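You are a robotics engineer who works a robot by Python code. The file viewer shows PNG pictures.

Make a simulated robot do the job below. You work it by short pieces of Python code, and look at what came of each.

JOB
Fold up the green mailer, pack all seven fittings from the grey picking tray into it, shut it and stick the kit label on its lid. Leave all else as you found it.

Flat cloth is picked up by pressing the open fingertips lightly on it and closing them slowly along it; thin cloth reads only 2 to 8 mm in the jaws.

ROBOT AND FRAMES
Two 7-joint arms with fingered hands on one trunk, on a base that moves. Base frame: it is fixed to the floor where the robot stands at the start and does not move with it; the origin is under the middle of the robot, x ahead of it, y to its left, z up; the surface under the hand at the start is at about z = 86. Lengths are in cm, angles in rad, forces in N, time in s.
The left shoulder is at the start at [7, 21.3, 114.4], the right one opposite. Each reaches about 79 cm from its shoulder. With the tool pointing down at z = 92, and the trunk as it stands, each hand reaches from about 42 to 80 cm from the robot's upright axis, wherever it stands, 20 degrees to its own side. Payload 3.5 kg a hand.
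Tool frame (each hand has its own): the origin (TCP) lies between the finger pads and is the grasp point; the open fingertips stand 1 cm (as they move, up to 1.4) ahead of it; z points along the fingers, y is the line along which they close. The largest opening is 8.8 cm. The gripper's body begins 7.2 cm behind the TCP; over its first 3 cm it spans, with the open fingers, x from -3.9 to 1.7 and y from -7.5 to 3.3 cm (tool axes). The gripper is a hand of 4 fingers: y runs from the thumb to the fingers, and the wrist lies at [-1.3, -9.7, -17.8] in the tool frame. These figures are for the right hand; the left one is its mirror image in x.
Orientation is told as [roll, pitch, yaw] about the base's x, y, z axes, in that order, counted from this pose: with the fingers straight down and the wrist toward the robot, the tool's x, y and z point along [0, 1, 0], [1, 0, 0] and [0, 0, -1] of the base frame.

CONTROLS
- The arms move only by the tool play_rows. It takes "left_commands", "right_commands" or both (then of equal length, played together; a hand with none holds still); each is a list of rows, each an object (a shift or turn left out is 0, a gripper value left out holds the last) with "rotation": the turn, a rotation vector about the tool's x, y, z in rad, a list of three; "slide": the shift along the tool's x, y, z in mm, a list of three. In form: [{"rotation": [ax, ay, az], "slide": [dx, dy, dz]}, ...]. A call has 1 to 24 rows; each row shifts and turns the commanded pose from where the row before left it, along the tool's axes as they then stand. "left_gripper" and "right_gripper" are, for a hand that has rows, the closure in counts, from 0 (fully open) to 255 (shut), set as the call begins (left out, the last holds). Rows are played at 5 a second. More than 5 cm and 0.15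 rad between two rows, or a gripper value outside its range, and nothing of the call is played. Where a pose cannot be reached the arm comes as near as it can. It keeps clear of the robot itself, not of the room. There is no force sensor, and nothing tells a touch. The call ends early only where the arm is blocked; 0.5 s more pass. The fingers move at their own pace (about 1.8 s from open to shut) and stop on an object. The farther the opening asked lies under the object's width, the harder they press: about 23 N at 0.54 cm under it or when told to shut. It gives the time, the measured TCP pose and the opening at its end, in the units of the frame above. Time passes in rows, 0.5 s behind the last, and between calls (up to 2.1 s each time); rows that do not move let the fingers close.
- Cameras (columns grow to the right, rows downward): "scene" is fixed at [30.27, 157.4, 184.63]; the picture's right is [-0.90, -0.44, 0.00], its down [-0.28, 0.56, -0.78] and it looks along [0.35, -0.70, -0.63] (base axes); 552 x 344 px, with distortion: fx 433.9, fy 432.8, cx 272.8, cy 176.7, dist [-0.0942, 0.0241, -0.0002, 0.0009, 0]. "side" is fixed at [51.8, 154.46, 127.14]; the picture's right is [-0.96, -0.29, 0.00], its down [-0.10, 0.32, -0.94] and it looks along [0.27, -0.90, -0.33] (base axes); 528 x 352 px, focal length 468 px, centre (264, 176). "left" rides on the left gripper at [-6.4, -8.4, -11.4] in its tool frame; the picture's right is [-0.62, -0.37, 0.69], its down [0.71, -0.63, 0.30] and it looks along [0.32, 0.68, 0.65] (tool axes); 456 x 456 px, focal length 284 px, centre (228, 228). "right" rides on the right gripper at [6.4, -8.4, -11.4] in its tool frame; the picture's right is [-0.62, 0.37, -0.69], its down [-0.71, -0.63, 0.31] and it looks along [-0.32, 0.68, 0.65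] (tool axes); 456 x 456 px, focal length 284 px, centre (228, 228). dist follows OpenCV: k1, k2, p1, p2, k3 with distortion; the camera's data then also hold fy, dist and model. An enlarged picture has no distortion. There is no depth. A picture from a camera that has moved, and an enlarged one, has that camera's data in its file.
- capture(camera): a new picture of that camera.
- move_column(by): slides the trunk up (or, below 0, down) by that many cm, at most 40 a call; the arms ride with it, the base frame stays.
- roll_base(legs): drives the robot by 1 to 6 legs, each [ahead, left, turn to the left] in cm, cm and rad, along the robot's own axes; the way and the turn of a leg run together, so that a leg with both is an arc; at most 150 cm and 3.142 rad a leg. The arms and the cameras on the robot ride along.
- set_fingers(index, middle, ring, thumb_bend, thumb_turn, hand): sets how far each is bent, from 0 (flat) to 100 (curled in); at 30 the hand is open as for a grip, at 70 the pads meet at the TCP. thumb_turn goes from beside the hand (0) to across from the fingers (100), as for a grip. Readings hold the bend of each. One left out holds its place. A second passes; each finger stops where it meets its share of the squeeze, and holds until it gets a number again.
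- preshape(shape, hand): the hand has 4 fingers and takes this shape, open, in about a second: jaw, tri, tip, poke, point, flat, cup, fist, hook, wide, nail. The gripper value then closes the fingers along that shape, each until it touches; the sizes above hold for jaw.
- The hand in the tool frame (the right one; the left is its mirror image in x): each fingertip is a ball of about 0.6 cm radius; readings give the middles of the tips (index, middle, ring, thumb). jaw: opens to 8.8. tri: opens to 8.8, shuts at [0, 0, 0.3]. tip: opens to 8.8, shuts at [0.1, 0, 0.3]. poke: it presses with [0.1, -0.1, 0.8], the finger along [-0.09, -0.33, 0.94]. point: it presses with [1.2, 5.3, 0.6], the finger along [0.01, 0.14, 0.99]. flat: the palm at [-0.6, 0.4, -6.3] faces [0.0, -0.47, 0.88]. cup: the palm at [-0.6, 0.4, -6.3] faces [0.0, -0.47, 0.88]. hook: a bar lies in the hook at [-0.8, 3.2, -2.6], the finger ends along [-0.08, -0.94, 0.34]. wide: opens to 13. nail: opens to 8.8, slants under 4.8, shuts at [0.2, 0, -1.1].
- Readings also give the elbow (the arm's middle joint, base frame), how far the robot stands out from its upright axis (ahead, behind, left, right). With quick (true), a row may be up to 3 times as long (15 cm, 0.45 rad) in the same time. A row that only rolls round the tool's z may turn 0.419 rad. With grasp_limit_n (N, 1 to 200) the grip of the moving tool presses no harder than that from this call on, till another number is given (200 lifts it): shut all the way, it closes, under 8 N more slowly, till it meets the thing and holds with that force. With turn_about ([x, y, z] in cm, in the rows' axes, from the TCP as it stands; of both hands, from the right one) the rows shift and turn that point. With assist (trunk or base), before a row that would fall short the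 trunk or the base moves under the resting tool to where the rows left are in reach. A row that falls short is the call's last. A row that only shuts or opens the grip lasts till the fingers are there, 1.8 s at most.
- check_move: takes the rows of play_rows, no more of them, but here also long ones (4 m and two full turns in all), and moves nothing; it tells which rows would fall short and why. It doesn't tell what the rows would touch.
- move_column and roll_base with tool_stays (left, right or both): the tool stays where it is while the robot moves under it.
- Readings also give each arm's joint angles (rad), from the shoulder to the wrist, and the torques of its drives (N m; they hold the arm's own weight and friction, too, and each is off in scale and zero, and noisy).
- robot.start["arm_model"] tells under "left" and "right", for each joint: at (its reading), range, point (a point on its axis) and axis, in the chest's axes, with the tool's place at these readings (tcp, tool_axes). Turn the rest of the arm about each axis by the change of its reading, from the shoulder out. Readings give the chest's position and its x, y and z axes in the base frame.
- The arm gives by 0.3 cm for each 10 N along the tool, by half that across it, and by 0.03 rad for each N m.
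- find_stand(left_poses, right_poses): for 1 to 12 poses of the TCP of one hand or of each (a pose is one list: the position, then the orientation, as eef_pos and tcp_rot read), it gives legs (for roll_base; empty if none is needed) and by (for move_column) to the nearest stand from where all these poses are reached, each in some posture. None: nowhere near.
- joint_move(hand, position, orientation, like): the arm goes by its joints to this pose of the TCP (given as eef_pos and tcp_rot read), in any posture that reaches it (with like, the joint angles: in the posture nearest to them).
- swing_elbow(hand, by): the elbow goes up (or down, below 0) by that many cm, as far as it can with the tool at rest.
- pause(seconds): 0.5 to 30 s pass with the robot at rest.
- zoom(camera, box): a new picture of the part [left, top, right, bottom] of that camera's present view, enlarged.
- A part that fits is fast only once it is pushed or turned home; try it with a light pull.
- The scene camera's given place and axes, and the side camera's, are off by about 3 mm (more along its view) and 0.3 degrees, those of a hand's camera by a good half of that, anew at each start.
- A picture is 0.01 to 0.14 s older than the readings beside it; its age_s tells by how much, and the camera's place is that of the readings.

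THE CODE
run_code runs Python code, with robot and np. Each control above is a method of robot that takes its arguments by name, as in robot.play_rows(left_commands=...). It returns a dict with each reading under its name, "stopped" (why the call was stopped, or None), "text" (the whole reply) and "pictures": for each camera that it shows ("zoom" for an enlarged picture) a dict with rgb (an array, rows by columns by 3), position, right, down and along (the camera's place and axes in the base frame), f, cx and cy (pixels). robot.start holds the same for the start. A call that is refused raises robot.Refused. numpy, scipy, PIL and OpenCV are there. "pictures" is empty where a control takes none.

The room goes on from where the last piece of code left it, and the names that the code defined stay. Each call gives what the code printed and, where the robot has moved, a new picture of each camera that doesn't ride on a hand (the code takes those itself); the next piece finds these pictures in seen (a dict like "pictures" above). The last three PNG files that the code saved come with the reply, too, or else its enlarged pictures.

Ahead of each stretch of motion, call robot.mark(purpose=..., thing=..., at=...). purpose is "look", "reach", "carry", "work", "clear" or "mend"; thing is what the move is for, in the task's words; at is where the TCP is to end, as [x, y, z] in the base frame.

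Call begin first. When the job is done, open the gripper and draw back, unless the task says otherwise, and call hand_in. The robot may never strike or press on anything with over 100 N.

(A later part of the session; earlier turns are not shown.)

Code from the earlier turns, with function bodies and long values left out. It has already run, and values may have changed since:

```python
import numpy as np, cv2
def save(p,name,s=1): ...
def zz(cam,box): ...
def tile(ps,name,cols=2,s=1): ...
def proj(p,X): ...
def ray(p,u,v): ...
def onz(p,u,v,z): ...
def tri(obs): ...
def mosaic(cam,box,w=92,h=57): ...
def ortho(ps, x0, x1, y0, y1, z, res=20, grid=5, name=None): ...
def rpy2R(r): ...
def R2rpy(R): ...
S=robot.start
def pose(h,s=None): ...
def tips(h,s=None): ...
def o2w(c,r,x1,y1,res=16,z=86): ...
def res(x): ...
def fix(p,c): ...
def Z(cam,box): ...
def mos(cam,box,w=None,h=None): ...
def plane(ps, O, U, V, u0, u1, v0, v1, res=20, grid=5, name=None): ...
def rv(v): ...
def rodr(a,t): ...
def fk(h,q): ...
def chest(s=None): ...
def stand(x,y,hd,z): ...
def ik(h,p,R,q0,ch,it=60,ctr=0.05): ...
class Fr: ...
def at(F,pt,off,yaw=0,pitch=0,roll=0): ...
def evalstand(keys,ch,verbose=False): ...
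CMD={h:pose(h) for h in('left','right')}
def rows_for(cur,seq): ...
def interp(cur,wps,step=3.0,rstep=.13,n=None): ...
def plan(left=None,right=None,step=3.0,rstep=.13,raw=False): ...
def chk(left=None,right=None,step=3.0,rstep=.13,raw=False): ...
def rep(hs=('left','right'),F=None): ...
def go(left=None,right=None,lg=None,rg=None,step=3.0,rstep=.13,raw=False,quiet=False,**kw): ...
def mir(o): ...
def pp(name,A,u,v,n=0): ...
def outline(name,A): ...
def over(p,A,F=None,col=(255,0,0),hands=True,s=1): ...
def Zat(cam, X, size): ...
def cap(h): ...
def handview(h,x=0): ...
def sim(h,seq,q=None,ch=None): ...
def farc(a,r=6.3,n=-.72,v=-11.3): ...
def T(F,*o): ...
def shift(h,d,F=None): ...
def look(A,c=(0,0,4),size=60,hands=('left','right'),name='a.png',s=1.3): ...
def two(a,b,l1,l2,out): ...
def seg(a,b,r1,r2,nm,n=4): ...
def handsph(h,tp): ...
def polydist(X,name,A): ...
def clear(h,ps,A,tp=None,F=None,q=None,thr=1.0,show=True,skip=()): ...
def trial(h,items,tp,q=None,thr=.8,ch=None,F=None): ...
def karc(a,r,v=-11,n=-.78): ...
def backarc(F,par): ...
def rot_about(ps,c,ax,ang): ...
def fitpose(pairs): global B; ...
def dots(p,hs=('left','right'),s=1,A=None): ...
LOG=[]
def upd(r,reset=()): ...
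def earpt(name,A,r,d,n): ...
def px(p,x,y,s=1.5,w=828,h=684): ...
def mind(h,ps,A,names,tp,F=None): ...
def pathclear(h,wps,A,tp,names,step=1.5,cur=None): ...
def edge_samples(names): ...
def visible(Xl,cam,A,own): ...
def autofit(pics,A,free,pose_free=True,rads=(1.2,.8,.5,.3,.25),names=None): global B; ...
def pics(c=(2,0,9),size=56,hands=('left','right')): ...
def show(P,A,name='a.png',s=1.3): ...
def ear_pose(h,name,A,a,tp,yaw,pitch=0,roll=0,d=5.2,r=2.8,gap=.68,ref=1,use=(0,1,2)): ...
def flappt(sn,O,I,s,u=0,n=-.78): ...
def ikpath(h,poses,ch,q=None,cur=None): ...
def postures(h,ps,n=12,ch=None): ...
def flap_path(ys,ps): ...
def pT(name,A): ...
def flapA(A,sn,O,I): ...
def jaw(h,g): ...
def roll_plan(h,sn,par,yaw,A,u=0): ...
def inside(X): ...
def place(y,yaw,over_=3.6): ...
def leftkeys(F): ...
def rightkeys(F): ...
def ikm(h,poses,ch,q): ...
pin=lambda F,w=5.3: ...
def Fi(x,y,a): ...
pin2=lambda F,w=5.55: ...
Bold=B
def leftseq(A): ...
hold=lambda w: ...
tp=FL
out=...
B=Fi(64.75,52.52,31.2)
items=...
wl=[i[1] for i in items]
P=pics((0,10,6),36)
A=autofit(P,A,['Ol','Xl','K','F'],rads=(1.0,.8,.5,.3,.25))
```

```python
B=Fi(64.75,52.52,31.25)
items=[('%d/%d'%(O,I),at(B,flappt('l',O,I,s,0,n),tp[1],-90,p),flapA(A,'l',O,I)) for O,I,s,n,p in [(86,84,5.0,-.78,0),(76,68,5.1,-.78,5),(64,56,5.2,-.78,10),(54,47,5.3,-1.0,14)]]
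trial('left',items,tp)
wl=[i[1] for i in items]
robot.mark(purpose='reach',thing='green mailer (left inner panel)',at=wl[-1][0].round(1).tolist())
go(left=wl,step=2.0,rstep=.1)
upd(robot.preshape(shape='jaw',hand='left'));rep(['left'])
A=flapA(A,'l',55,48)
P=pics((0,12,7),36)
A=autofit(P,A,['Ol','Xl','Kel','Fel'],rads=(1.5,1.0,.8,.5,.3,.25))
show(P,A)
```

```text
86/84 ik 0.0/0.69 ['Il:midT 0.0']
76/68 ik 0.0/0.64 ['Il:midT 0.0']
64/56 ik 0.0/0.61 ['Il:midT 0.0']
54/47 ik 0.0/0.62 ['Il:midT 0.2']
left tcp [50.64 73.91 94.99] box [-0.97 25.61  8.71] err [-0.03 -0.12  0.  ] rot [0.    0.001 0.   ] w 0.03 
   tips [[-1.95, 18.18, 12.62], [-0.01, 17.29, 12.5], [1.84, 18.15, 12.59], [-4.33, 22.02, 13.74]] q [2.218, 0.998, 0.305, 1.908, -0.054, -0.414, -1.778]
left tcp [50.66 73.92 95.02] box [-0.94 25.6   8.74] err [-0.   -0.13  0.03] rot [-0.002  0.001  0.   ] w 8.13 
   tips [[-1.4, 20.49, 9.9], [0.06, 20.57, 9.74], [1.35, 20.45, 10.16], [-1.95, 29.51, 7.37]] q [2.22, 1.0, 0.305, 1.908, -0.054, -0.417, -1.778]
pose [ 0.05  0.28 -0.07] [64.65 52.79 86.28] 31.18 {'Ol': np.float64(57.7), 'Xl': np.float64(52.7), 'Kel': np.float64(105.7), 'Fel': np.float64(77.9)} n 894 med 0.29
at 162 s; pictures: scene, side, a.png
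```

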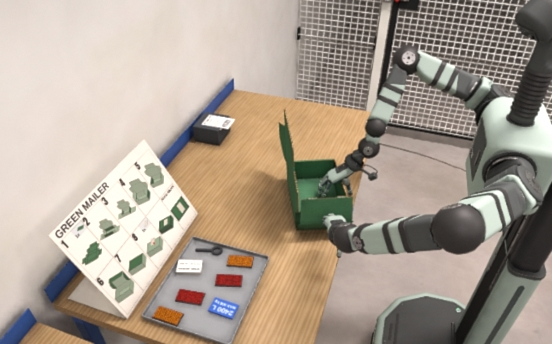

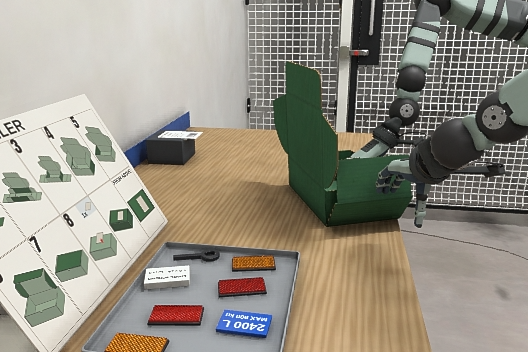

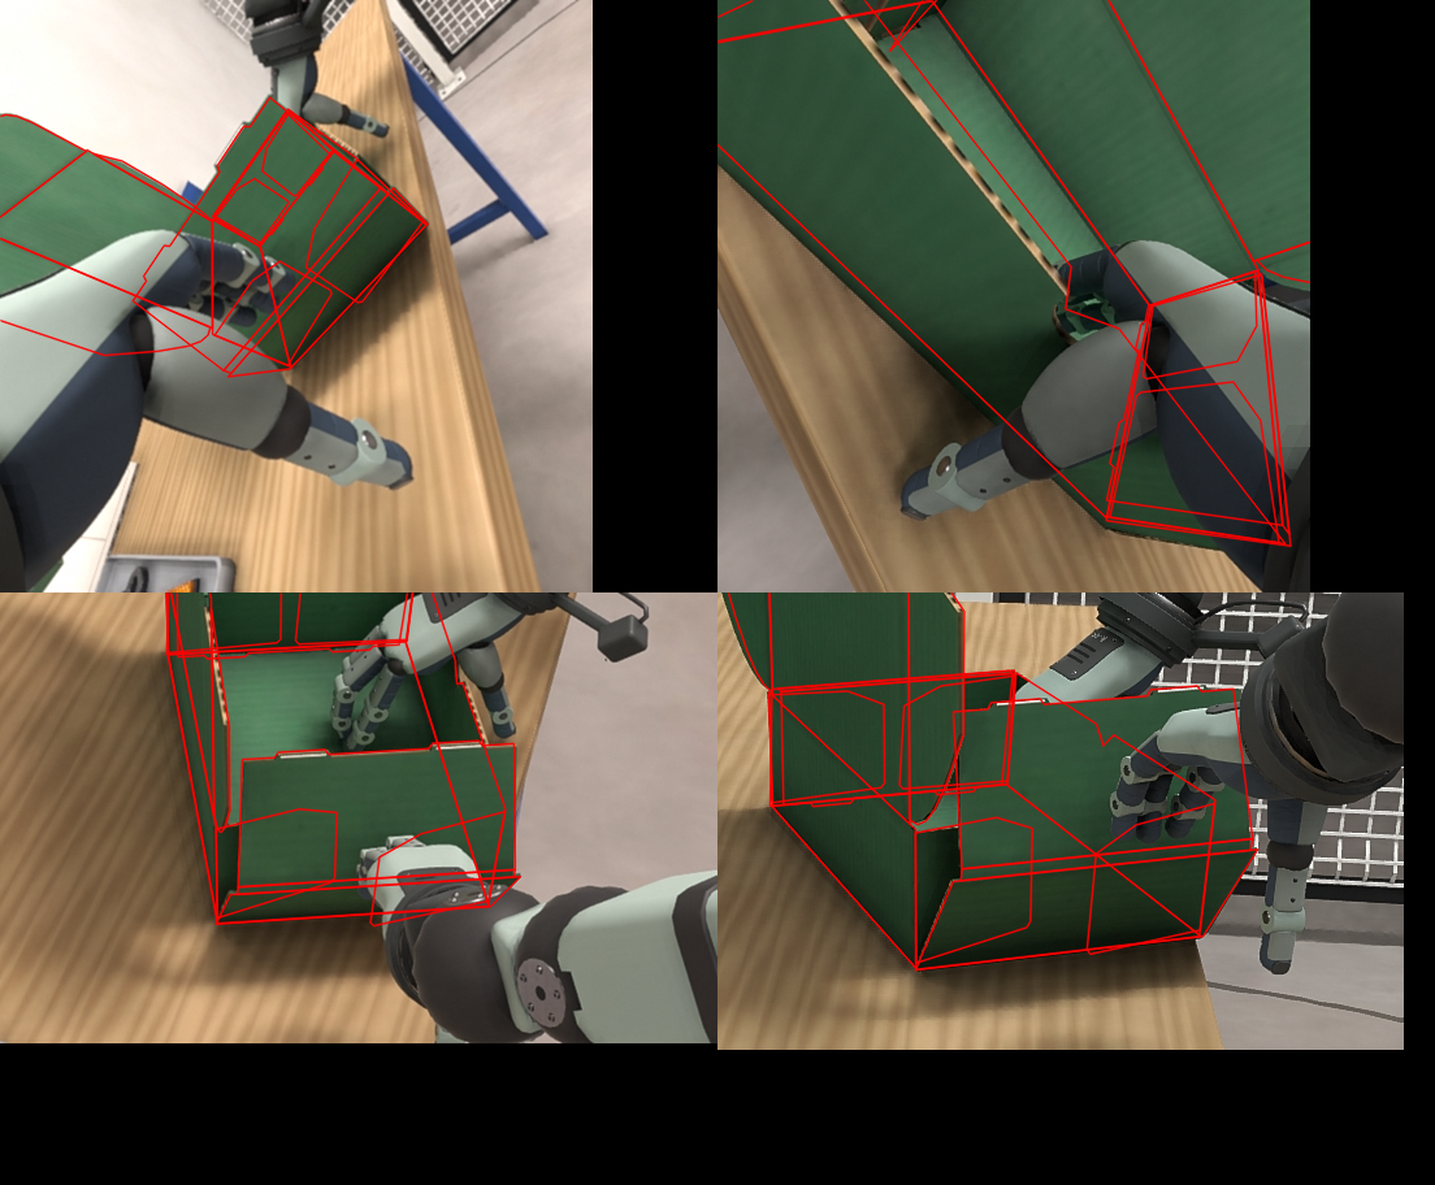

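```python
B=Fi(64.73,52.56,31.22);A.update(Kel=92,Fel=92)
par=[(57,52,5.3,-1.9,28,0),(58,54,5.3,-.78,31,0),(66,59,5.3,-.78,32,0),(74,66,5.25,-.78,30,0),(83,77,5.2,-.78,28,0),(90,90,5.1,-.78,25,0)]
RP=roll_plan('left','l',par,-90,A)
tab=np.array([(0,90,5.1,25),(40,98,5.0,23),(80,108,4.9,20),(113,126,4.8,17),(147,143,4.6,15),(188,162,4.4,14),(232,180,4.25,13),(255,180,4.25,13)])
def rp(g):
    I,s,p=[np.interp(g,tab[:,0],tab[:,k]) for k in (1,2,3)]
    return (90,round(I,1),s,-.78,p,g)
R1=roll_plan('left','l',[rp(g) for g in (27,54,80)],-90,A)
R2=roll_plan('left','l',[rp(g) for g in (103,125,147)],-90,A)
R3=roll_plan('left','l',[rp(g) for g in (170,190,212,232)],-90,A)
robot.mark(purpose='work',thing='green mailer (left inner panel)',at=R2[-1][0][0].round(1).tolist())
go(left=[r[0] for r in RP],step=1.6,rstep=.1,quiet=True)
go(left=[r[0] for r in R1],lg=80,raw=True)
A=flapA(A,'l',90,108)
P=pics((0,10,6),30)
show(P,A)
```

```text
57 52 0 tip [-0.  17.2 12.9] thumb [-0.9 26.   8.3] []
58 54 0 tip [-0.  15.7 12.6] thumb [-0.8 24.3  7.5] ['Il:midT 0.0']
66 59 0 tip [ 0.  13.5 12.7] thumb [-0.9 22.   7.5] ['Il:midT 0.0']
74 66 0 tip [-0.  11.2 12.2] thumb [-0.9 19.9  7.3] ['Il:midT 0.0']
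83 77 0 tip [ 0.   8.8 10.9] thumb [-0.8 17.6  6.3] ['Il:midT 0.0']
90 90 0 tip [-0.   7.2  9.1] thumb [-0.9 16.2  5. ] ['Il:idxT -0.0']
90 95.4 27 tip [0.  7.2 8.6] thumb [-0.9 15.5  5.1] ['Il:idxT -0.0']
90 101.5 54 tip [-0.   7.2  8.1] thumb [-0.9 14.8  5.1] ['Il:idxT -0.0']
90 108.0 80 tip [-0.   7.3  7.5] thumb [-0.9 14.1  5.1] ['Ol:thT 0.6', 'Il:idxT -0.0']
90 120.5 103 tip [-0.   7.6  6.4] thumb [-0.9 13.8  4.5] ['Fel:thT 0.7', 'Ol:thT 0.2', 'Il:idxT -0.0']
90 132.0 125 tip [0.  8.1 5.6] thumb [-0.9 13.6  4. ] ['Fel:thT 0.5', 'Ol:thT 0.1', 'Il:idxT -0.0']
90 143.0 147 tip [-0.   8.7  4.9] thumb [-0.9 13.5  3.7] ['Fel:thT 0.4', 'Ol:thT -0.0', 'Il:idxT -0.0']
90 153.7 170 tip [0.  9.4 4.4] thumb [-0.9 13.5  3.4] ['Fel:thT 0.4', 'Ol:thT -0.1', 'Il:idxT -0.0']
90 162.8 190 tip [-0.  10.1  4. ] thumb [-0.9 13.5  3.2] ['Fel:thT 0.4', 'Ol:thT -0.1', 'Il:idxT 0.0']
90 171.8 212 tip [-0.  10.7  3.8] thumb [-0.9 13.4  3.2] ['Fel:thT 0.3', 'Ol:thT -0.2', 'Il:ringT -0.0']
90 180.0 232 tip [-0.  11.3  3.6] thumb [-0.9 13.3  3.2] ['Kel:ringT 0.3', 'Fel:thT 0.2', 'Ol:thT -0.2', 'Rl:idx1 0.6', 'Il:ringT -0.0']
left tcp [58.47 61.42 93.05] box [-0.76 10.82  6.77] err [0.15 0.02 0.24] rot [-0.004 -0.     0.001] w 6.13 
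   tips [[-1.3, 7.38, 7.59], [0.12, 7.12, 7.83], [1.51, 7.4, 8.09], [-0.79, 13.8, 5.36]] q [1.84, 0.667, 0.62, 1.733, -0.236, -0.201, -1.59]
at 167 s; pictures: scene, side, a.png
```

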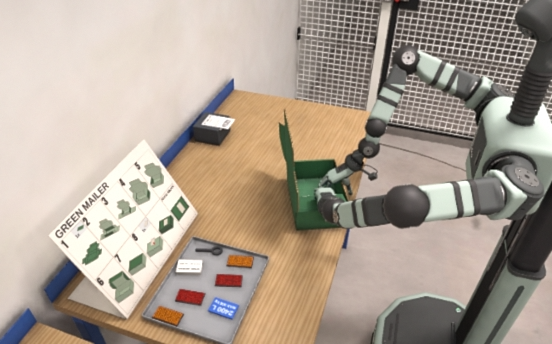

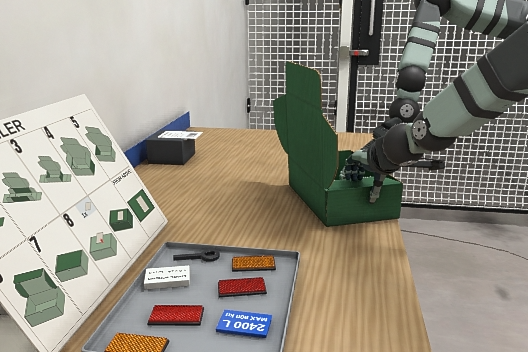

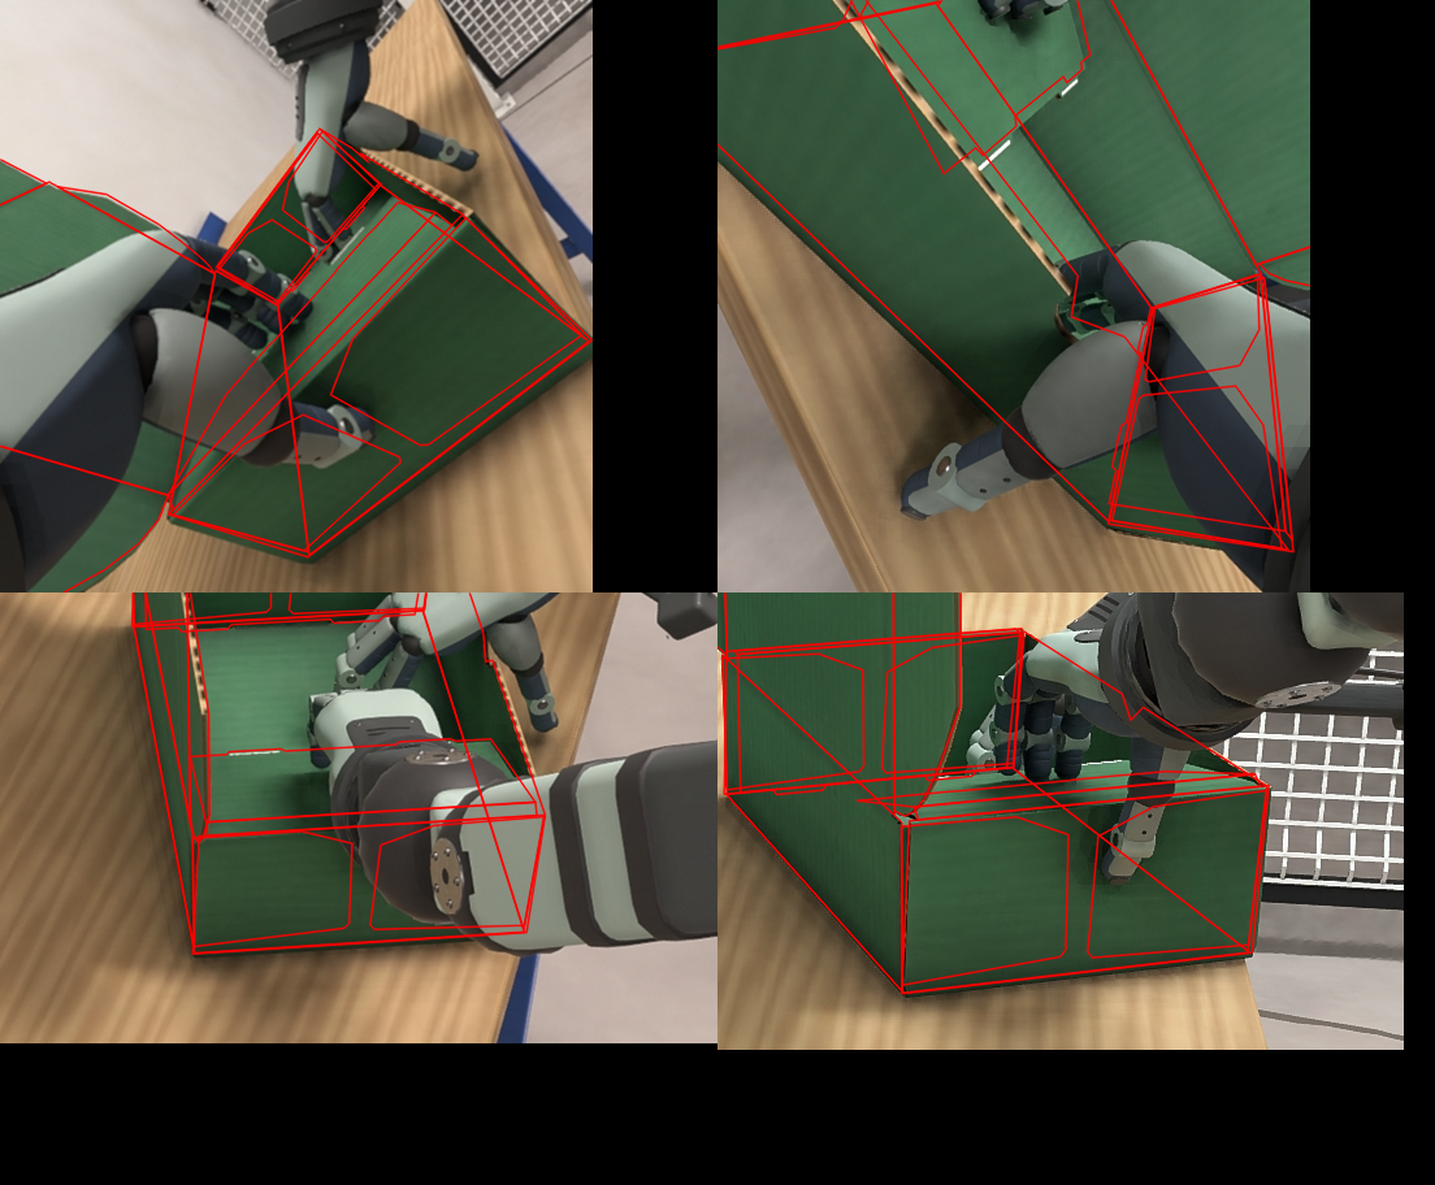

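```python
go(left=[r[0] for r in R2],lg=147,raw=True)
A=flapA(A,'l',90,141)
P=pics((0,10,6),30)
B0=B
A=autofit(P,A,['Ol','Xl'],rads=(.8,.5,.3,.25))
show(P,A);rep(['right'])
```

```text
left tcp [58.38 61.56 91.03] box [-0.77 10.99  4.75] err [ 0.14 -0.2   0.21] rot [-0.007 -0.001 -0.004] w 4.43 
   tips [[-1.25, 8.2, 5.24], [0.14, 7.98, 5.29], [1.56, 8.41, 5.37], [-0.8, 13.42, 3.89]] q [1.838, 0.611, 0.599, 1.705, -0.183, -0.19, -1.571]
pose [-0.05  0.36 -0.1 ] [64.5  52.84 86.28] 31.12 {'Ol': np.float64(89.9), 'Xl': np.float64(141.5)} n 911 med 0.47
right tcp [59.52 47.25 87.24] box [-7.16 -2.21  0.96] err [ 0.25 -0.1   0.56] rot [ 0.001 -0.027  0.002] w 8.2 
   tips [[-2.36, -1.66, 0.48], [-2.13, -3.02, 0.55], [-2.16, -4.55, 0.8], [-12.25, -2.21, 0.98]] q [1.948, 0.164, 0.564, 1.85, 0.332, 0.429, -0.436]
at 168 s; pictures: scene, side, a.png
```

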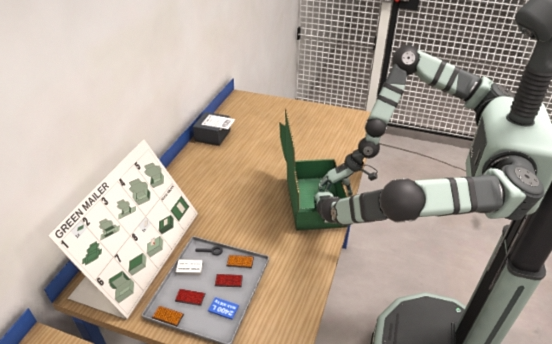

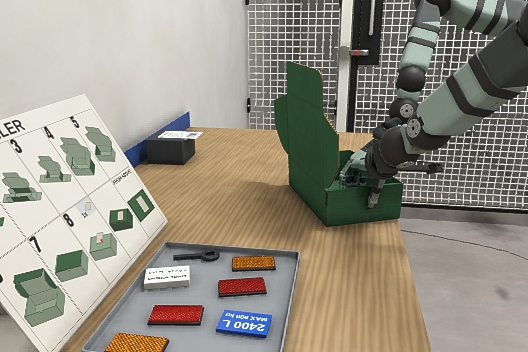

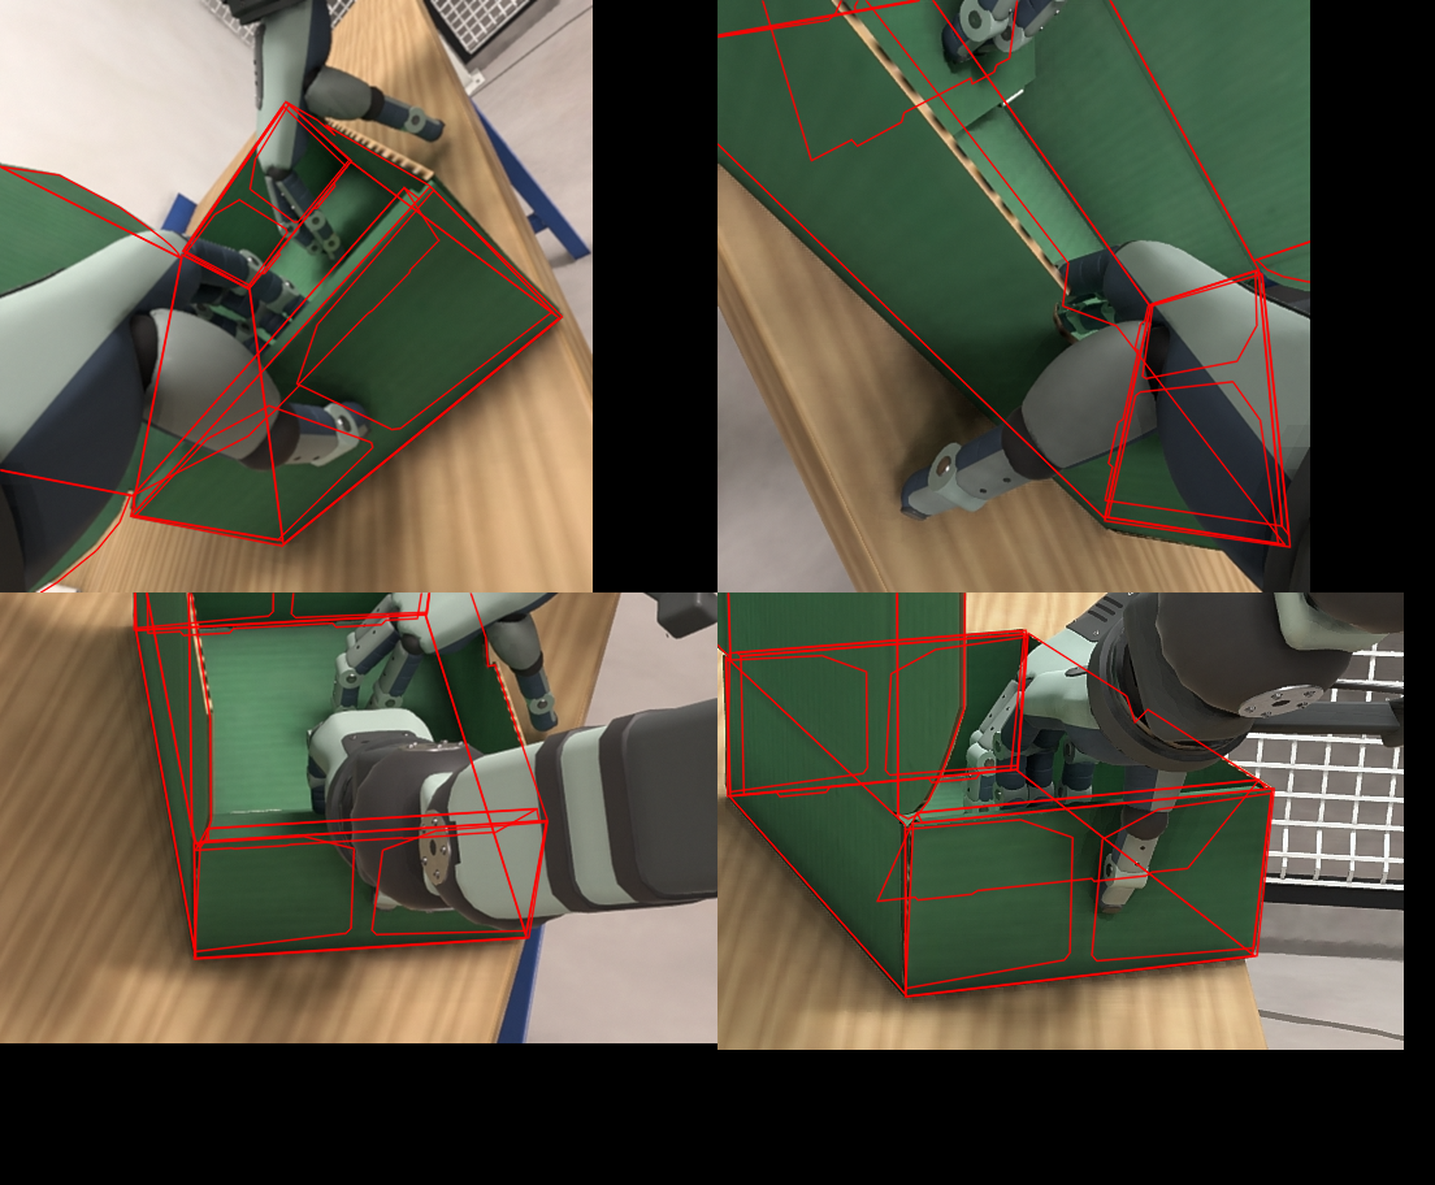

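```python
B=B0
seq=[R2[-1][0]]+[r[0] for r in R3]+[R3[-1][0]]
go(left=seq,lg=255,raw=True)
upd(robot.pause(seconds=.5));rep()
A=flapA(A,'l',90,180)
P=pics((0,10,6),30)
show(P,A)
pr=cap('right');uv=proj(pr,B.w((4.3,12,0)));print(uv)
tile([Z('right',[max(0,int(uv[0])-70),0,max(0,int(uv[0])-70)+140,140])],'b.png',1,1.5)
```

```text
left tcp [57.75 62.46 89.94] box [-0.84 12.08  3.66] err [ 0.06 -0.27 -0.05] rot [-0.004  0.003 -0.004] w 2.16 
   tips [[-1.27, 10.34, 3.65], [0.11, 10.33, 3.7], [1.41, 10.23, 4.04], [-0.83, 13.28, 3.33]] q [1.84, 0.613, 0.574, 1.709, -0.169, -0.194, -1.58]
left tcp [57.75 62.44 89.96] box [-0.85 12.07  3.68] err [ 0.05 -0.29 -0.03] rot [-0.002  0.005 -0.004] w 1.88 
   tips [[-1.29, 10.32, 3.67], [0.07, 10.31, 3.76], [1.4, 10.22, 4.05], [-0.84, 13.26, 3.35]] q [1.841, 0.613, 0.574, 1.709, -0.168, -0.194, -1.578]
right tcp [59.55 47.24 87.25] box [-7.19 -1.86  0.97] err [ 0.27 -0.13  0.57] rot [ 0.002 -0.028  0.001] w 8.19 
   tips [[-2.39, -1.33, 0.5], [-2.16, -2.69, 0.57], [-2.2, -4.22, 0.82], [-12.28, -1.85, 0.98]] q [1.95, 0.166, 0.564, 1.854, 0.333, 0.431, -0.436]
[144.55429862  19.24247333]
at 173 s; pictures: scene, side, a.png, b.png
```

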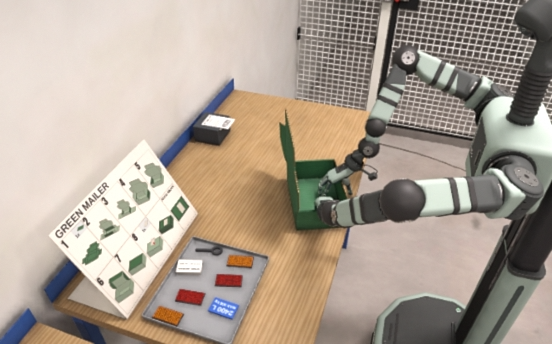

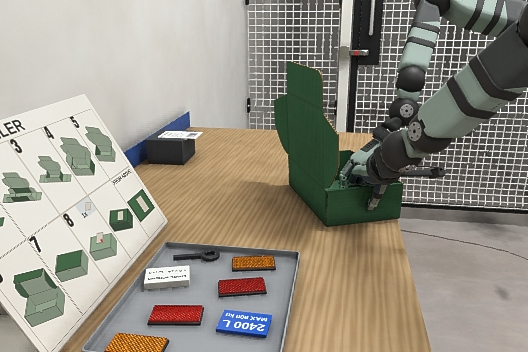

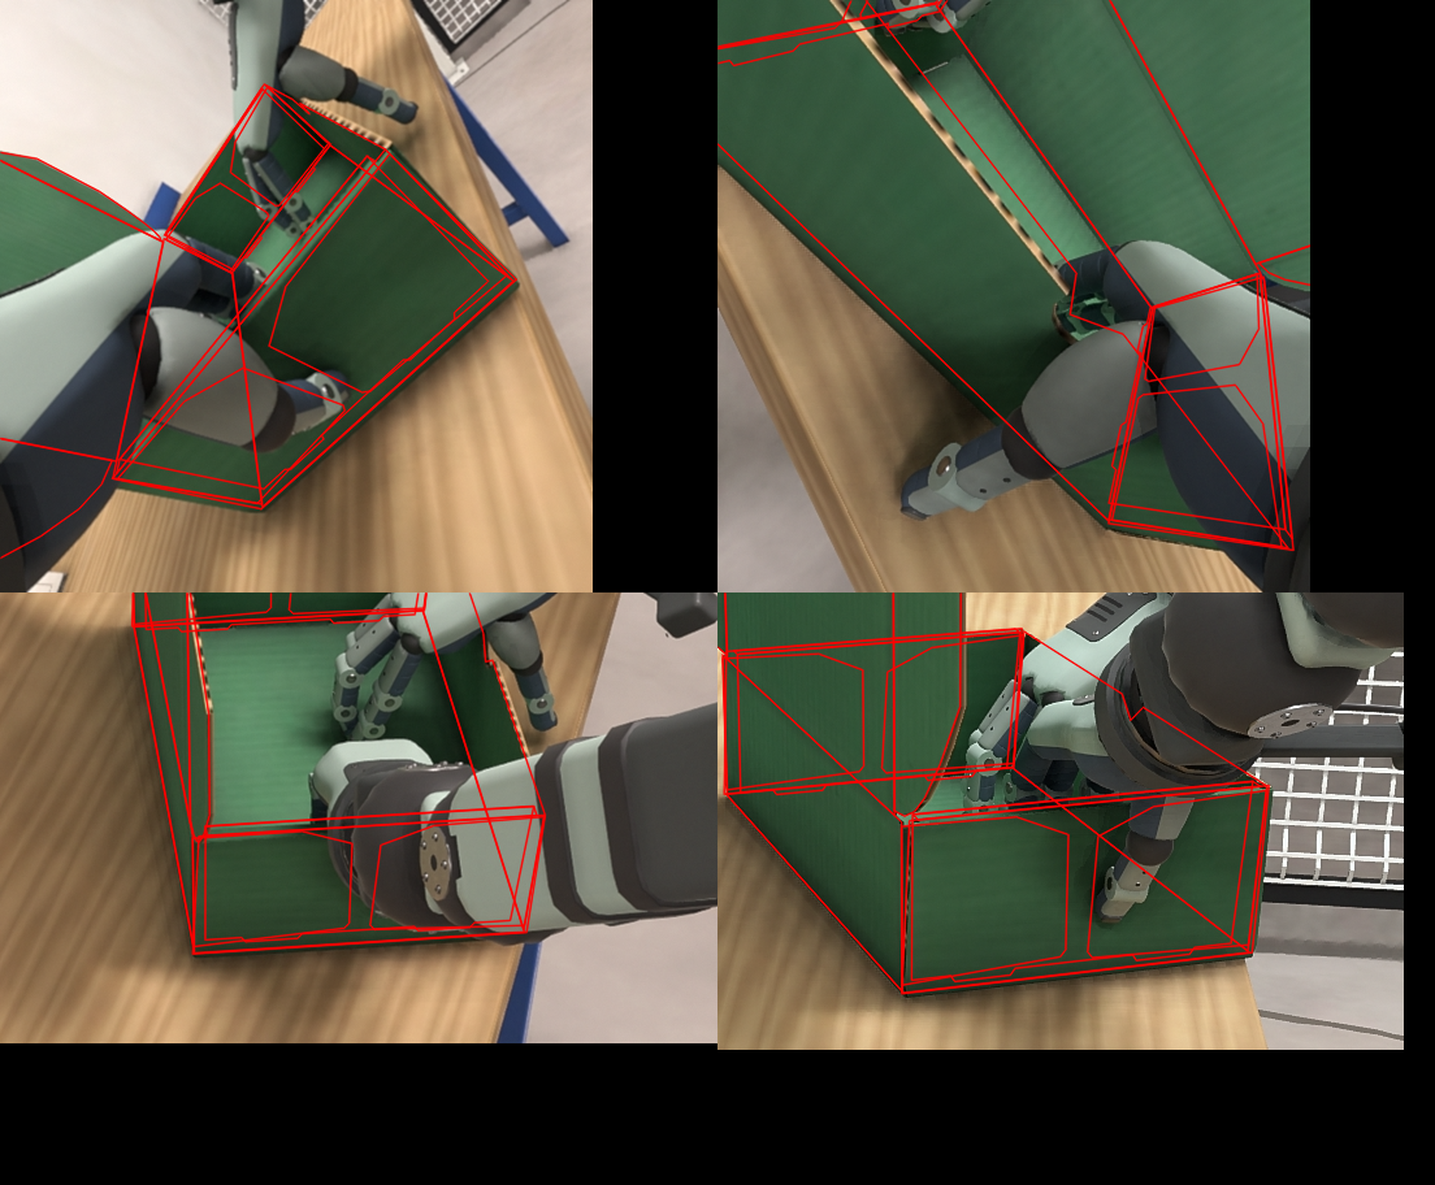

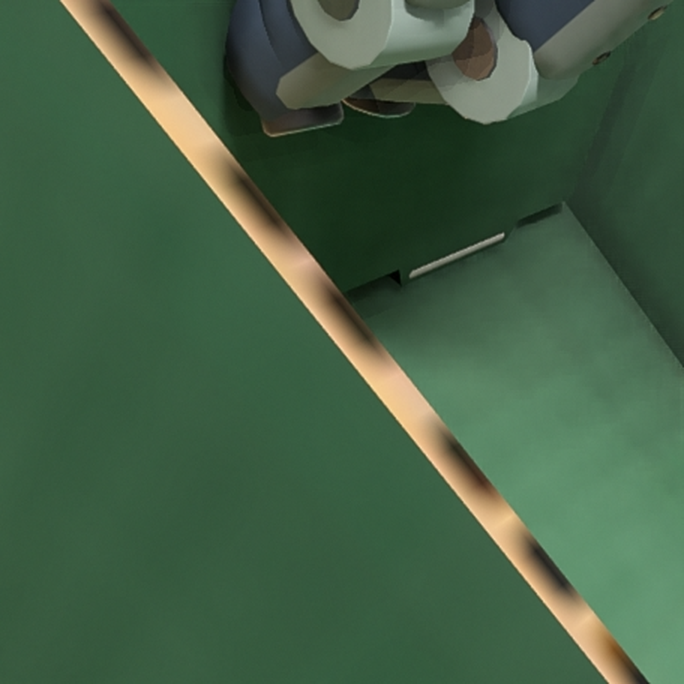

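```python
def tabpos(show_=True):
    pr=cap('right');uv=proj(pr,B.w((4.3,12,0)));l=max(0,int(uv[0])-70);z=Z('right',[l,0,l+140,140])
    im=np.asarray(z['rgb']).astype(int);return z
z=tabpos()
for x,y in [(408,283),(507,240),(563,207)]:
    print(B.l(onz(z,(x/1.5,y/1.5),86.28)).round(2))
print(S['left_joint torques'] if 'left_joint torques' in S else [k for k in S])
```

```text
Traceback (most recent call last):
  File "code109", line 7, in <module>
    print(B.l(onz(z,(x/1.5,y/1.5),86.28)).round(2))
              ~~~^^^^^^^^^^^^^^^^^^^^^^^
TypeError: onz() missing 1 required positional argument: 'z'
at 173 s; pictures: 573_zoom.png
```

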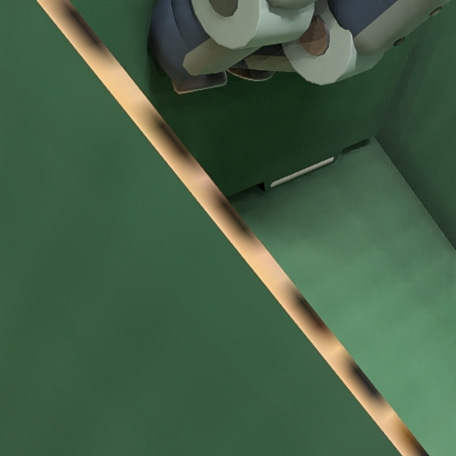

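```python
for x,y in [(408,283),(507,240),(563,207)]:
    print(B.l(onz(z,x/1.5,y/1.5,86.28)).round(2))
print([k for k in S]);print({k:S[k] for k in S if 'torq' in k or 'bend' in k})
```

```text
[2.86 9.55 0.  ]
[5.58 9.56 0.  ]
[7.52 9.68 0.  ]
['stopped', 'text', 'clock', 'left_eef_pos', 'left_tcp_rot', 'left_grip_width', 'left_shape', 'left_bend', 'left_fingertips', 'left_joint angles', 'left_joint torques', 'left_elbow', 'right_eef_pos', 'right_tcp_rot', 'right_grip_width', 'right_shape', 'right_bend', 'right_fingertips', 'right_joint angles', 'right_joint torques', 'right_elbow', 'trunk travel left (down, up)', 'robot x, y, heading', 'stands out', 'chest position', 'chest axes', 'pictures']
{'left_bend': [60.0, 60.0, 60.0, 63.0, 100.0], 'left_joint torques': [19.99, -0.49, 3.32, -0.81, -1.2, -0.26, 0.04], 'right_bend': [31.0, 30.0, 30.0, 34.0, 97.0], 'right_joint torques': [7.76, 0.99, 0.65, 1.38, 0.34, -1.12, 0.08]}
at 173 s; pictures: none, as the robot has not moved
```

```python
for k,r in enumerate(LOG[:34]):
    if 'right_eef_pos' in r:
        T_=Bold.l(tips('right',r));print(k,r.get('clock'),'mid',T_[1].round(2),'thumb',T_[3].round(2),'rpy',np.degrees(r['right_tcp_rot']).round(0),r['right_grip_width'],r['right_joint torques'][-3:],'| Lerr',Bold.l(pose('left',r)[0]).round(2))
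```

```text
0 46.8 mid [ 9.93 -9.77  5.54] thumb [  7.28 -14.16   9.54] rpy [23.  3. 82.] 0.0 [-1.08, -1.68, -0.05] | Lerr [-7.04 -6.66  1.08]
1 48.1 mid [ 8.6  -9.89  5.35] thumb [  5.79 -14.15   9.11] rpy [18.  2. 80.] 0.0 [-1.39, -2.77, -0.48] | Lerr [-7.2  -6.64  1.44]
2 50.5 mid [ 15.39 -12.22   6.29] thumb [ 11.28 -16.33   9.24] rpy [11. -1. 72.] 0.0 [-0.93, -0.09, 0.11] | Lerr [-7.21 -6.68  1.  ]
3 53.1 mid [  5.61 -16.08   5.05] thumb [  0.5  -19.25   7.33] rpy [ 0.  0. 62.] 0.0 [-1.1, 0.05, 0.1] | Lerr [-7.12 -6.75  0.96]
4 54.8 mid [ 10.05 -17.09   3.7 ] thumb [  4.94 -20.27   5.97] rpy [ 0. -0. 63.] 0.0 [-0.93, 0.1, 0.18] | Lerr [-7.09 -6.73  0.99]
5 56.3 mid [  8.27 -21.91   4.34] thumb [  3.25 -25.24   6.6 ] rpy [ 0. -0. 64.] 0.0 [-0.96, -0.07, 0.2] | Lerr [-7.11 -6.73  1.  ]
6 59.3 mid [15.2  -9.97  3.7 ] thumb [ 11.69 -14.41   6.68] rpy [ 32. -16.  61.] 0.0 [-1.01, -0.17, 0.14] | Lerr [-7.1  -6.73  0.97]
7 61.2 mid [ 8.22 -9.89  4.72] thumb [  5.59 -14.4    8.68] rpy [28. -1. 78.] 0.0 [-0.91, -1.21, -0.06] | Lerr [-6.97 -6.81  1.17]
8 62.5 mid [  6.44 -10.02   3.65] thumb [  3.69 -14.38   7.69] rpy [24.  3. 80.] 0.0 [-0.57, -1.11, -0.03] | Lerr [-7.24 -6.77  1.18]
9 64.0 mid [ 5.66 -9.86  3.37] thumb [  3.1  -14.11   7.48] rpy [23.  2. 81.] 0.0 [0.06, -0.6, 0.1] | Lerr [-7.31 -6.74  1.12]
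10 66.1 mid [ 12.39 -10.     5.01] thumb [  9.28 -14.46   8.48] rpy [28. -9. 69.] 8.07 [-1.02, -0.17, 0.08] | Lerr [-7.23 -6.82  0.93]
11 69.2 mid [ 11.19 -17.34   3.05] thumb [  7.36 -21.78   5.72] rpy [ 3.  0. 79.] 8.07 [-0.93, -0.21, 0.2] | Lerr [-7.27  2.15  1.  ]
12 73.6 mid [ 3.94 -8.12  2.82] thumb [-1.85 -9.54  5.25] rpy [ 0.  0. 45.] 0.0 [-0.96, 0.41, 0.13] | Lerr [-7.29  2.18  0.98]
13 76.6 mid [-11.78 -18.12   2.8 ] thumb [-16.32 -21.71   5.57] rpy [ 0.  0. 71.] 0.0 [-1.06, -0.25, 0.09] | Lerr [-7.24  2.18  1.04]
14 79.8 mid [-3.86 -8.81  2.58] thumb [ -7.29 -13.61   5.24] rpy [ 0. -0. 86.] 8.06 [-1.45, -0.16, 0.13] | Lerr [-7.2   2.22  1.02]
15 83.2 mid [ -9.76 -28.77  -1.48] thumb [-15.31 -31.37   0.6 ] rpy [  0. -10.  55.] 0.0 [-0.85, -0.31, 0.1] | Lerr [-7.21  2.2   1.04]
16 83.7 mid [ -9.76 -28.74  -1.46] thumb [-15.31 -31.35   0.62] rpy [  0. -10.  55.] 0.0 [-0.92, -0.39, 0.16] | Lerr [-7.2   2.2   1.05]
17 85.5 mid [ -9.69 -29.12  -1.72] thumb [-15.25 -31.76   0.3 ] rpy [ -0. -10.  55.] 0.0 [-0.88, -0.29, 0.19] | Lerr [-7.22  2.16  1.  ]
18 89.7 mid [ -0.8  -19.18  11.67] thumb [ -5.3  -23.31  13.28] rpy [ 0. -5. 72.] 0.0 [-1.36, 0.02, 0.19] | Lerr [-7.1   2.16  1.24]
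19 92.6 mid [-0.04 -6.52  8.46] thumb [ -4.46 -10.36  11.43] rpy [ 0.  8. 75.] 0.0 [-0.57, 0.02, 0.15] | Lerr [-7.14  2.2   1.22]
20 94.3 mid [  0.06 -16.97  12.7 ] thumb [ -4.16 -21.59  14.15] rpy [ -0. -12.  75.] 0.0 [-1.24, -0.22, 0.2] | Lerr [-7.12  2.15  1.24]
21 95.2 mid [  0.19 -19.92  10.01] thumb [ -1.56 -29.5    8.03] rpy [  0. -12.  75.] 8.41 [-1.06, -0.08, 0.11] | Lerr [-7.09  2.15  1.22]
22 97.9 mid [ 0.06 -6.48  9.08] thumb [ -0.78 -15.67   5.01] rpy [  0. -25.  75.] 8.7 [-1.0, -0.23, 0.16] | Lerr [-7.1   2.18  1.24]
23 99.0 mid [ 0.11 -6.95  7.57] thumb [ -0.88 -12.82   5.4 ] rpy [ -0. -18.  75.] 6.64 [-0.96, 0.08, 0.05] | Lerr [-7.12  2.2   1.23]
24 100.6 mid [ 0.07 -7.6   5.12] thumb [ -0.95 -12.64   4.66] rpy [ 0. -3. 75.] 3.44 [-0.12, -0.01, 0.18] | Lerr [-7.13  2.3   1.2 ]
25 102.5 mid [ 0.14 -9.17  3.58] thumb [ -0.86 -12.35   3.6 ] rpy [-0. -0. 75.] 2.32 [0.36, -0.33, 0.16] | Lerr [-7.1   2.33  1.19]
26 103.0 mid [-0.02 -9.4   3.47] thumb [ -0.97 -12.42   3.4 ] rpy [-0. -0. 75.] 2.32 [0.28, -0.06, 0.15] | Lerr [-7.11  2.31  1.19]
27 105.1 mid [-0.07 -9.88  4.  ] thumb [ -1.1  -12.44   3.54] rpy [  0. -13.  75.] 1.99 [-2.23, 0.11, 0.23] | Lerr [-7.07  2.28  1.07]
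28 108.1 mid [  0.07 -10.84   4.35] thumb [ -0.76 -12.89   3.74] rpy [ -0. -20.  75.] 1.59 [-2.32, 0.04, 0.18] | Lerr [-7.05  2.18  1.23]
29 108.6 mid [  0.04 -10.86   4.34] thumb [ -0.84 -12.86   3.75] rpy [ -0. -20.  75.] 1.58 [-2.2, -0.11, 0.23] | Lerr [-7.07  2.13  1.24]
30 109.9 mid [  0.21 -11.75   4.31] thumb [ -0.76 -13.49   3.73] rpy [ -0. -20.  75.] 1.41 [-2.05, 0.05, 0.14] | Lerr [-7.06  2.14  1.23]
31 111.2 mid [  0.07 -11.83   3.78] thumb [ -0.9  -13.49   3.61] rpy [-0. -4. 75.] 1.4 [0.06, -0.09, 0.19] | Lerr [-7.11  2.2   1.18]
32 113.0 mid [ -0.07 -10.83   3.43] thumb [ -0.87 -15.02   3.26] rpy [ 0. -4. 75.] 2.99 [-1.09, 0.01, 0.17] | Lerr [-7.14  2.18  1.13]
33 116.9 mid [  1.96 -12.45  11.01] thumb [ -3.95 -12.14  11.29] rpy [  0.   0. -10.] 4.47 [0.28, 0.36, 0.15] | Lerr [-18.02  23.83  12.99]
at 173 s; pictures: none, as the robot has not moved
```

```python
Lgrip=CMD['left']
ax=B.R@np.array([1.,0,0])
def lean(th,extra=0,dv=0,dw=0):
    # th>0 leans the wall outward (to +v)
    ps=rot_about(Lgrip,B.w((0,13.3,3.3)),ax,-extra)
    ps=rot_about(ps,B.w((0,12.7,0)),ax,-th)
    return ps[0]+B.R@np.array([0,dv,dw]),ps[1]
tgt=lean(13,3,.35,.25)
print(np.degrees(R2rpy(tgt[1])).round(0),B.l(tgt[0]+tgt[1]@np.array(S['left_fingertips'][3])).round(2))
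robot.mark(purpose='work',thing='green mailer (left tabs into slots)',at=tgt[0].round(1).tolist())
go(left=[tgt],step=.35,rstep=.05)
rep(['right'])
z=tabpos();tile([z,cap('left'),Zat('scene',B.w((0,10,5)),30),Zat('side',B.w((0,10,5)),30)],'a.png',2,1.3)
```

```text
[ -0. -29. -59.] [-0.9  14.64  3.34]
left tcp [57.03 63.55 89.99] box [-0.89 13.39  3.71] err [ 0.01 -0.19 -0.28] rot [ 0.018  0.004 -0.002] w 1.79 
   tips [[-1.31, 11.76, 4.19], [0.09, 11.66, 4.18], [1.36, 11.7, 4.54], [-0.89, 14.1, 3.26]] q [1.682, 0.759, 0.597, 1.676, -0.443, -0.281, -1.707]
right tcp [59.41 47.55 87.37] box [-7.15 -1.53  1.09] err [0.31 0.21 0.69] rot [ 0.007 -0.025  0.007] w 8.16 
   tips [[-2.35, -0.96, 0.6], [-2.12, -2.32, 0.67], [-2.14, -3.85, 0.91], [-12.24, -1.54, 1.12]] q [1.95, 0.166, 0.564, 1.854, 0.326, 0.429, -0.443]
at 175 s; pictures: scene, side, a.png
```

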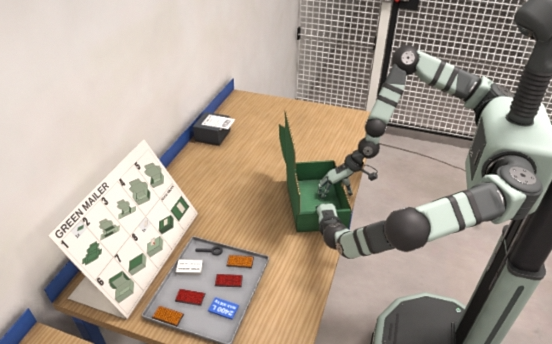

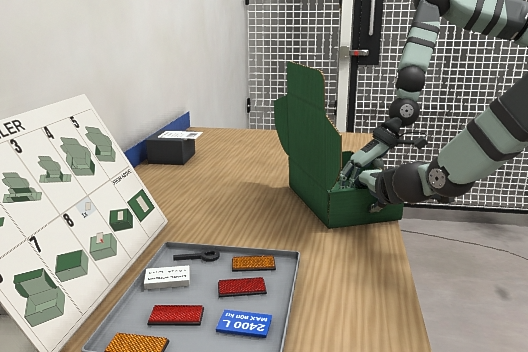

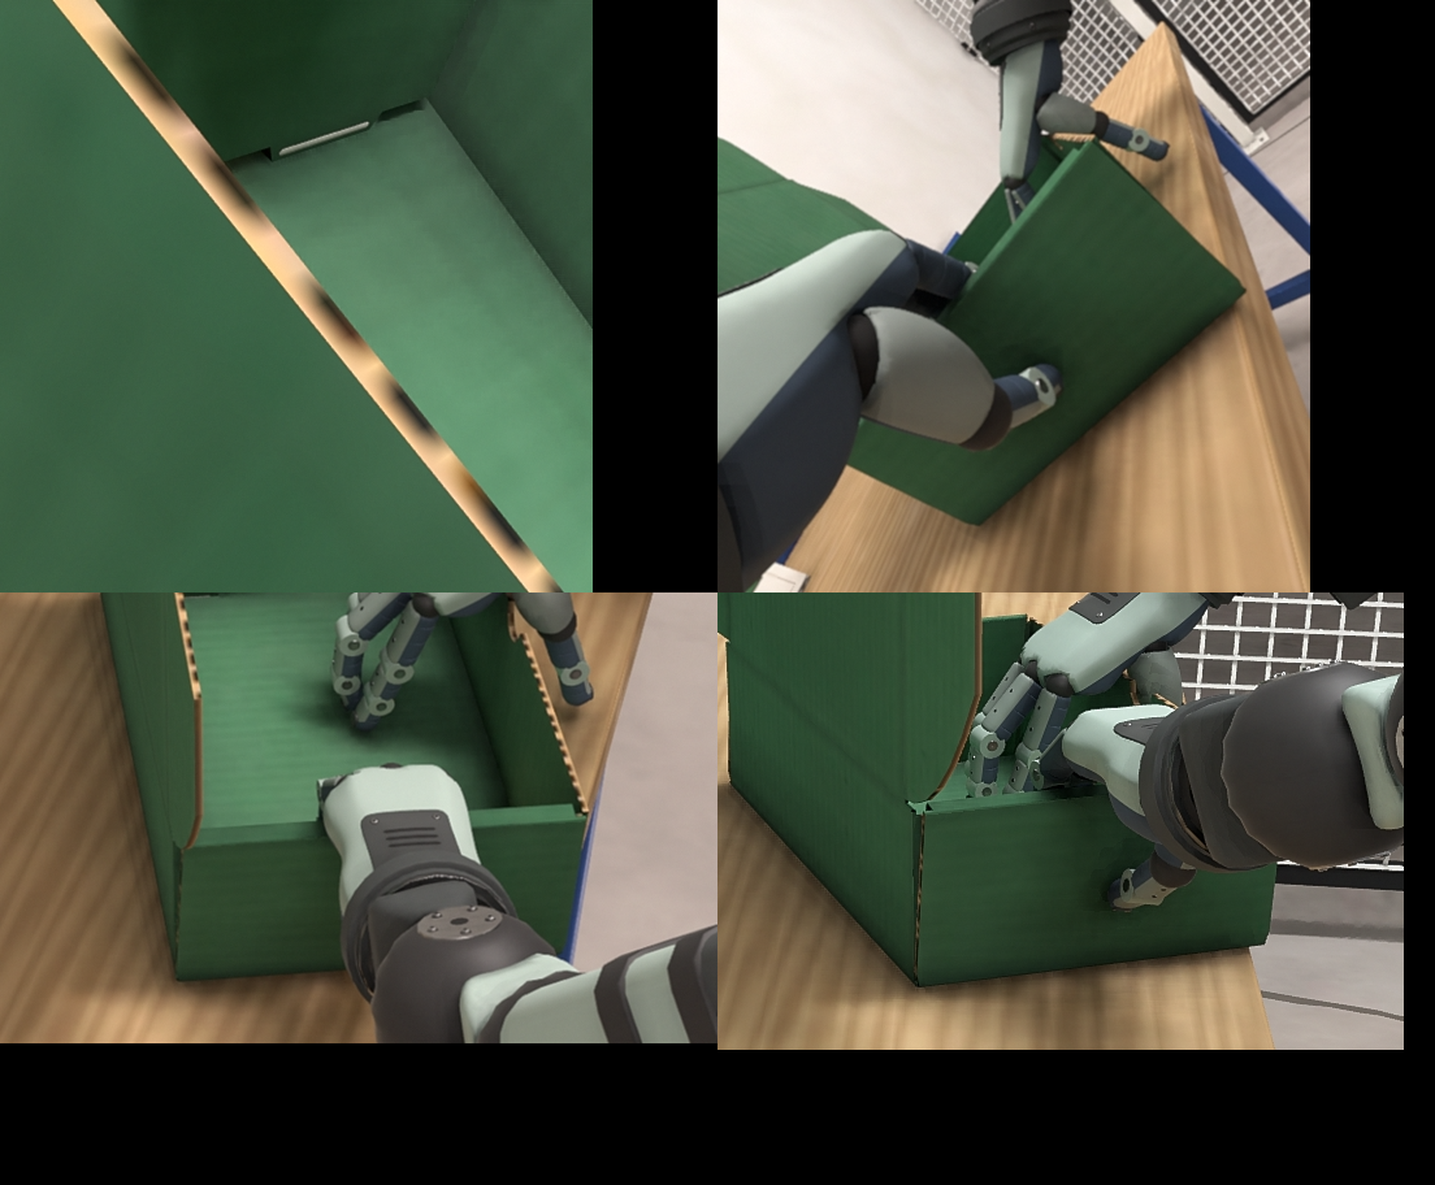

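```python
B=Fr(B.w((0,.9,0)),B.th)
P=pics((0,6,6),40)
A=autofit(P,flapA(A,'l',90,170),['Ol','K','F'],rads=(1.0,.8,.5,.3,.25))
show(P,A)
for x,y in [(278,158),(372,126),(425,102)]:
    print(B.l(onz(z,x/1.3,y/1.3,86.28)).round(2))
rep();print(S['left_bend'],S['left_joint torques'])
```

```text
pose [0.14 0.44 0.81] [64.16 53.78 86.28] 32.03 {'Ol': np.float64(91.2), 'K': np.float64(87.7), 'F': np.float64(89.2)} n 1061 med 0.36
[2.98 9.94 0.  ]
[5.74 9.94 0.  ]
[ 7.67 10.03  0.  ]
left tcp [57.03 63.55 89.99] box [-0.86 12.06  3.71] err [ 0.01 -0.19 -0.28] rot [ 0.018  0.004 -0.002] w 1.79 
   tips [[-1.31, 10.43, 4.19], [0.09, 10.32, 4.18], [1.36, 10.34, 4.54], [-0.85, 12.78, 3.26]] q [1.682, 0.759, 0.597, 1.676, -0.443, -0.281, -1.707]
right tcp [59.41 47.55 87.37] box [-7.33 -2.77  1.09] err [0.32 0.21 0.69] rot [ 0.007 -0.025  0.007] w 8.16 
   tips [[-2.53, -2.27, 0.6], [-2.32, -3.63, 0.67], [-2.36, -5.16, 0.91], [-12.42, -2.71, 1.12]] q [1.95, 0.166, 0.564, 1.854, 0.326, 0.429, -0.443]
[61.0, 60.0, 60.0, 64.0, 100.0] [22.2, 1.09, 4.65, -0.55, -3.84, -0.36, 0.03]
at 175 s; pictures: a.png
```

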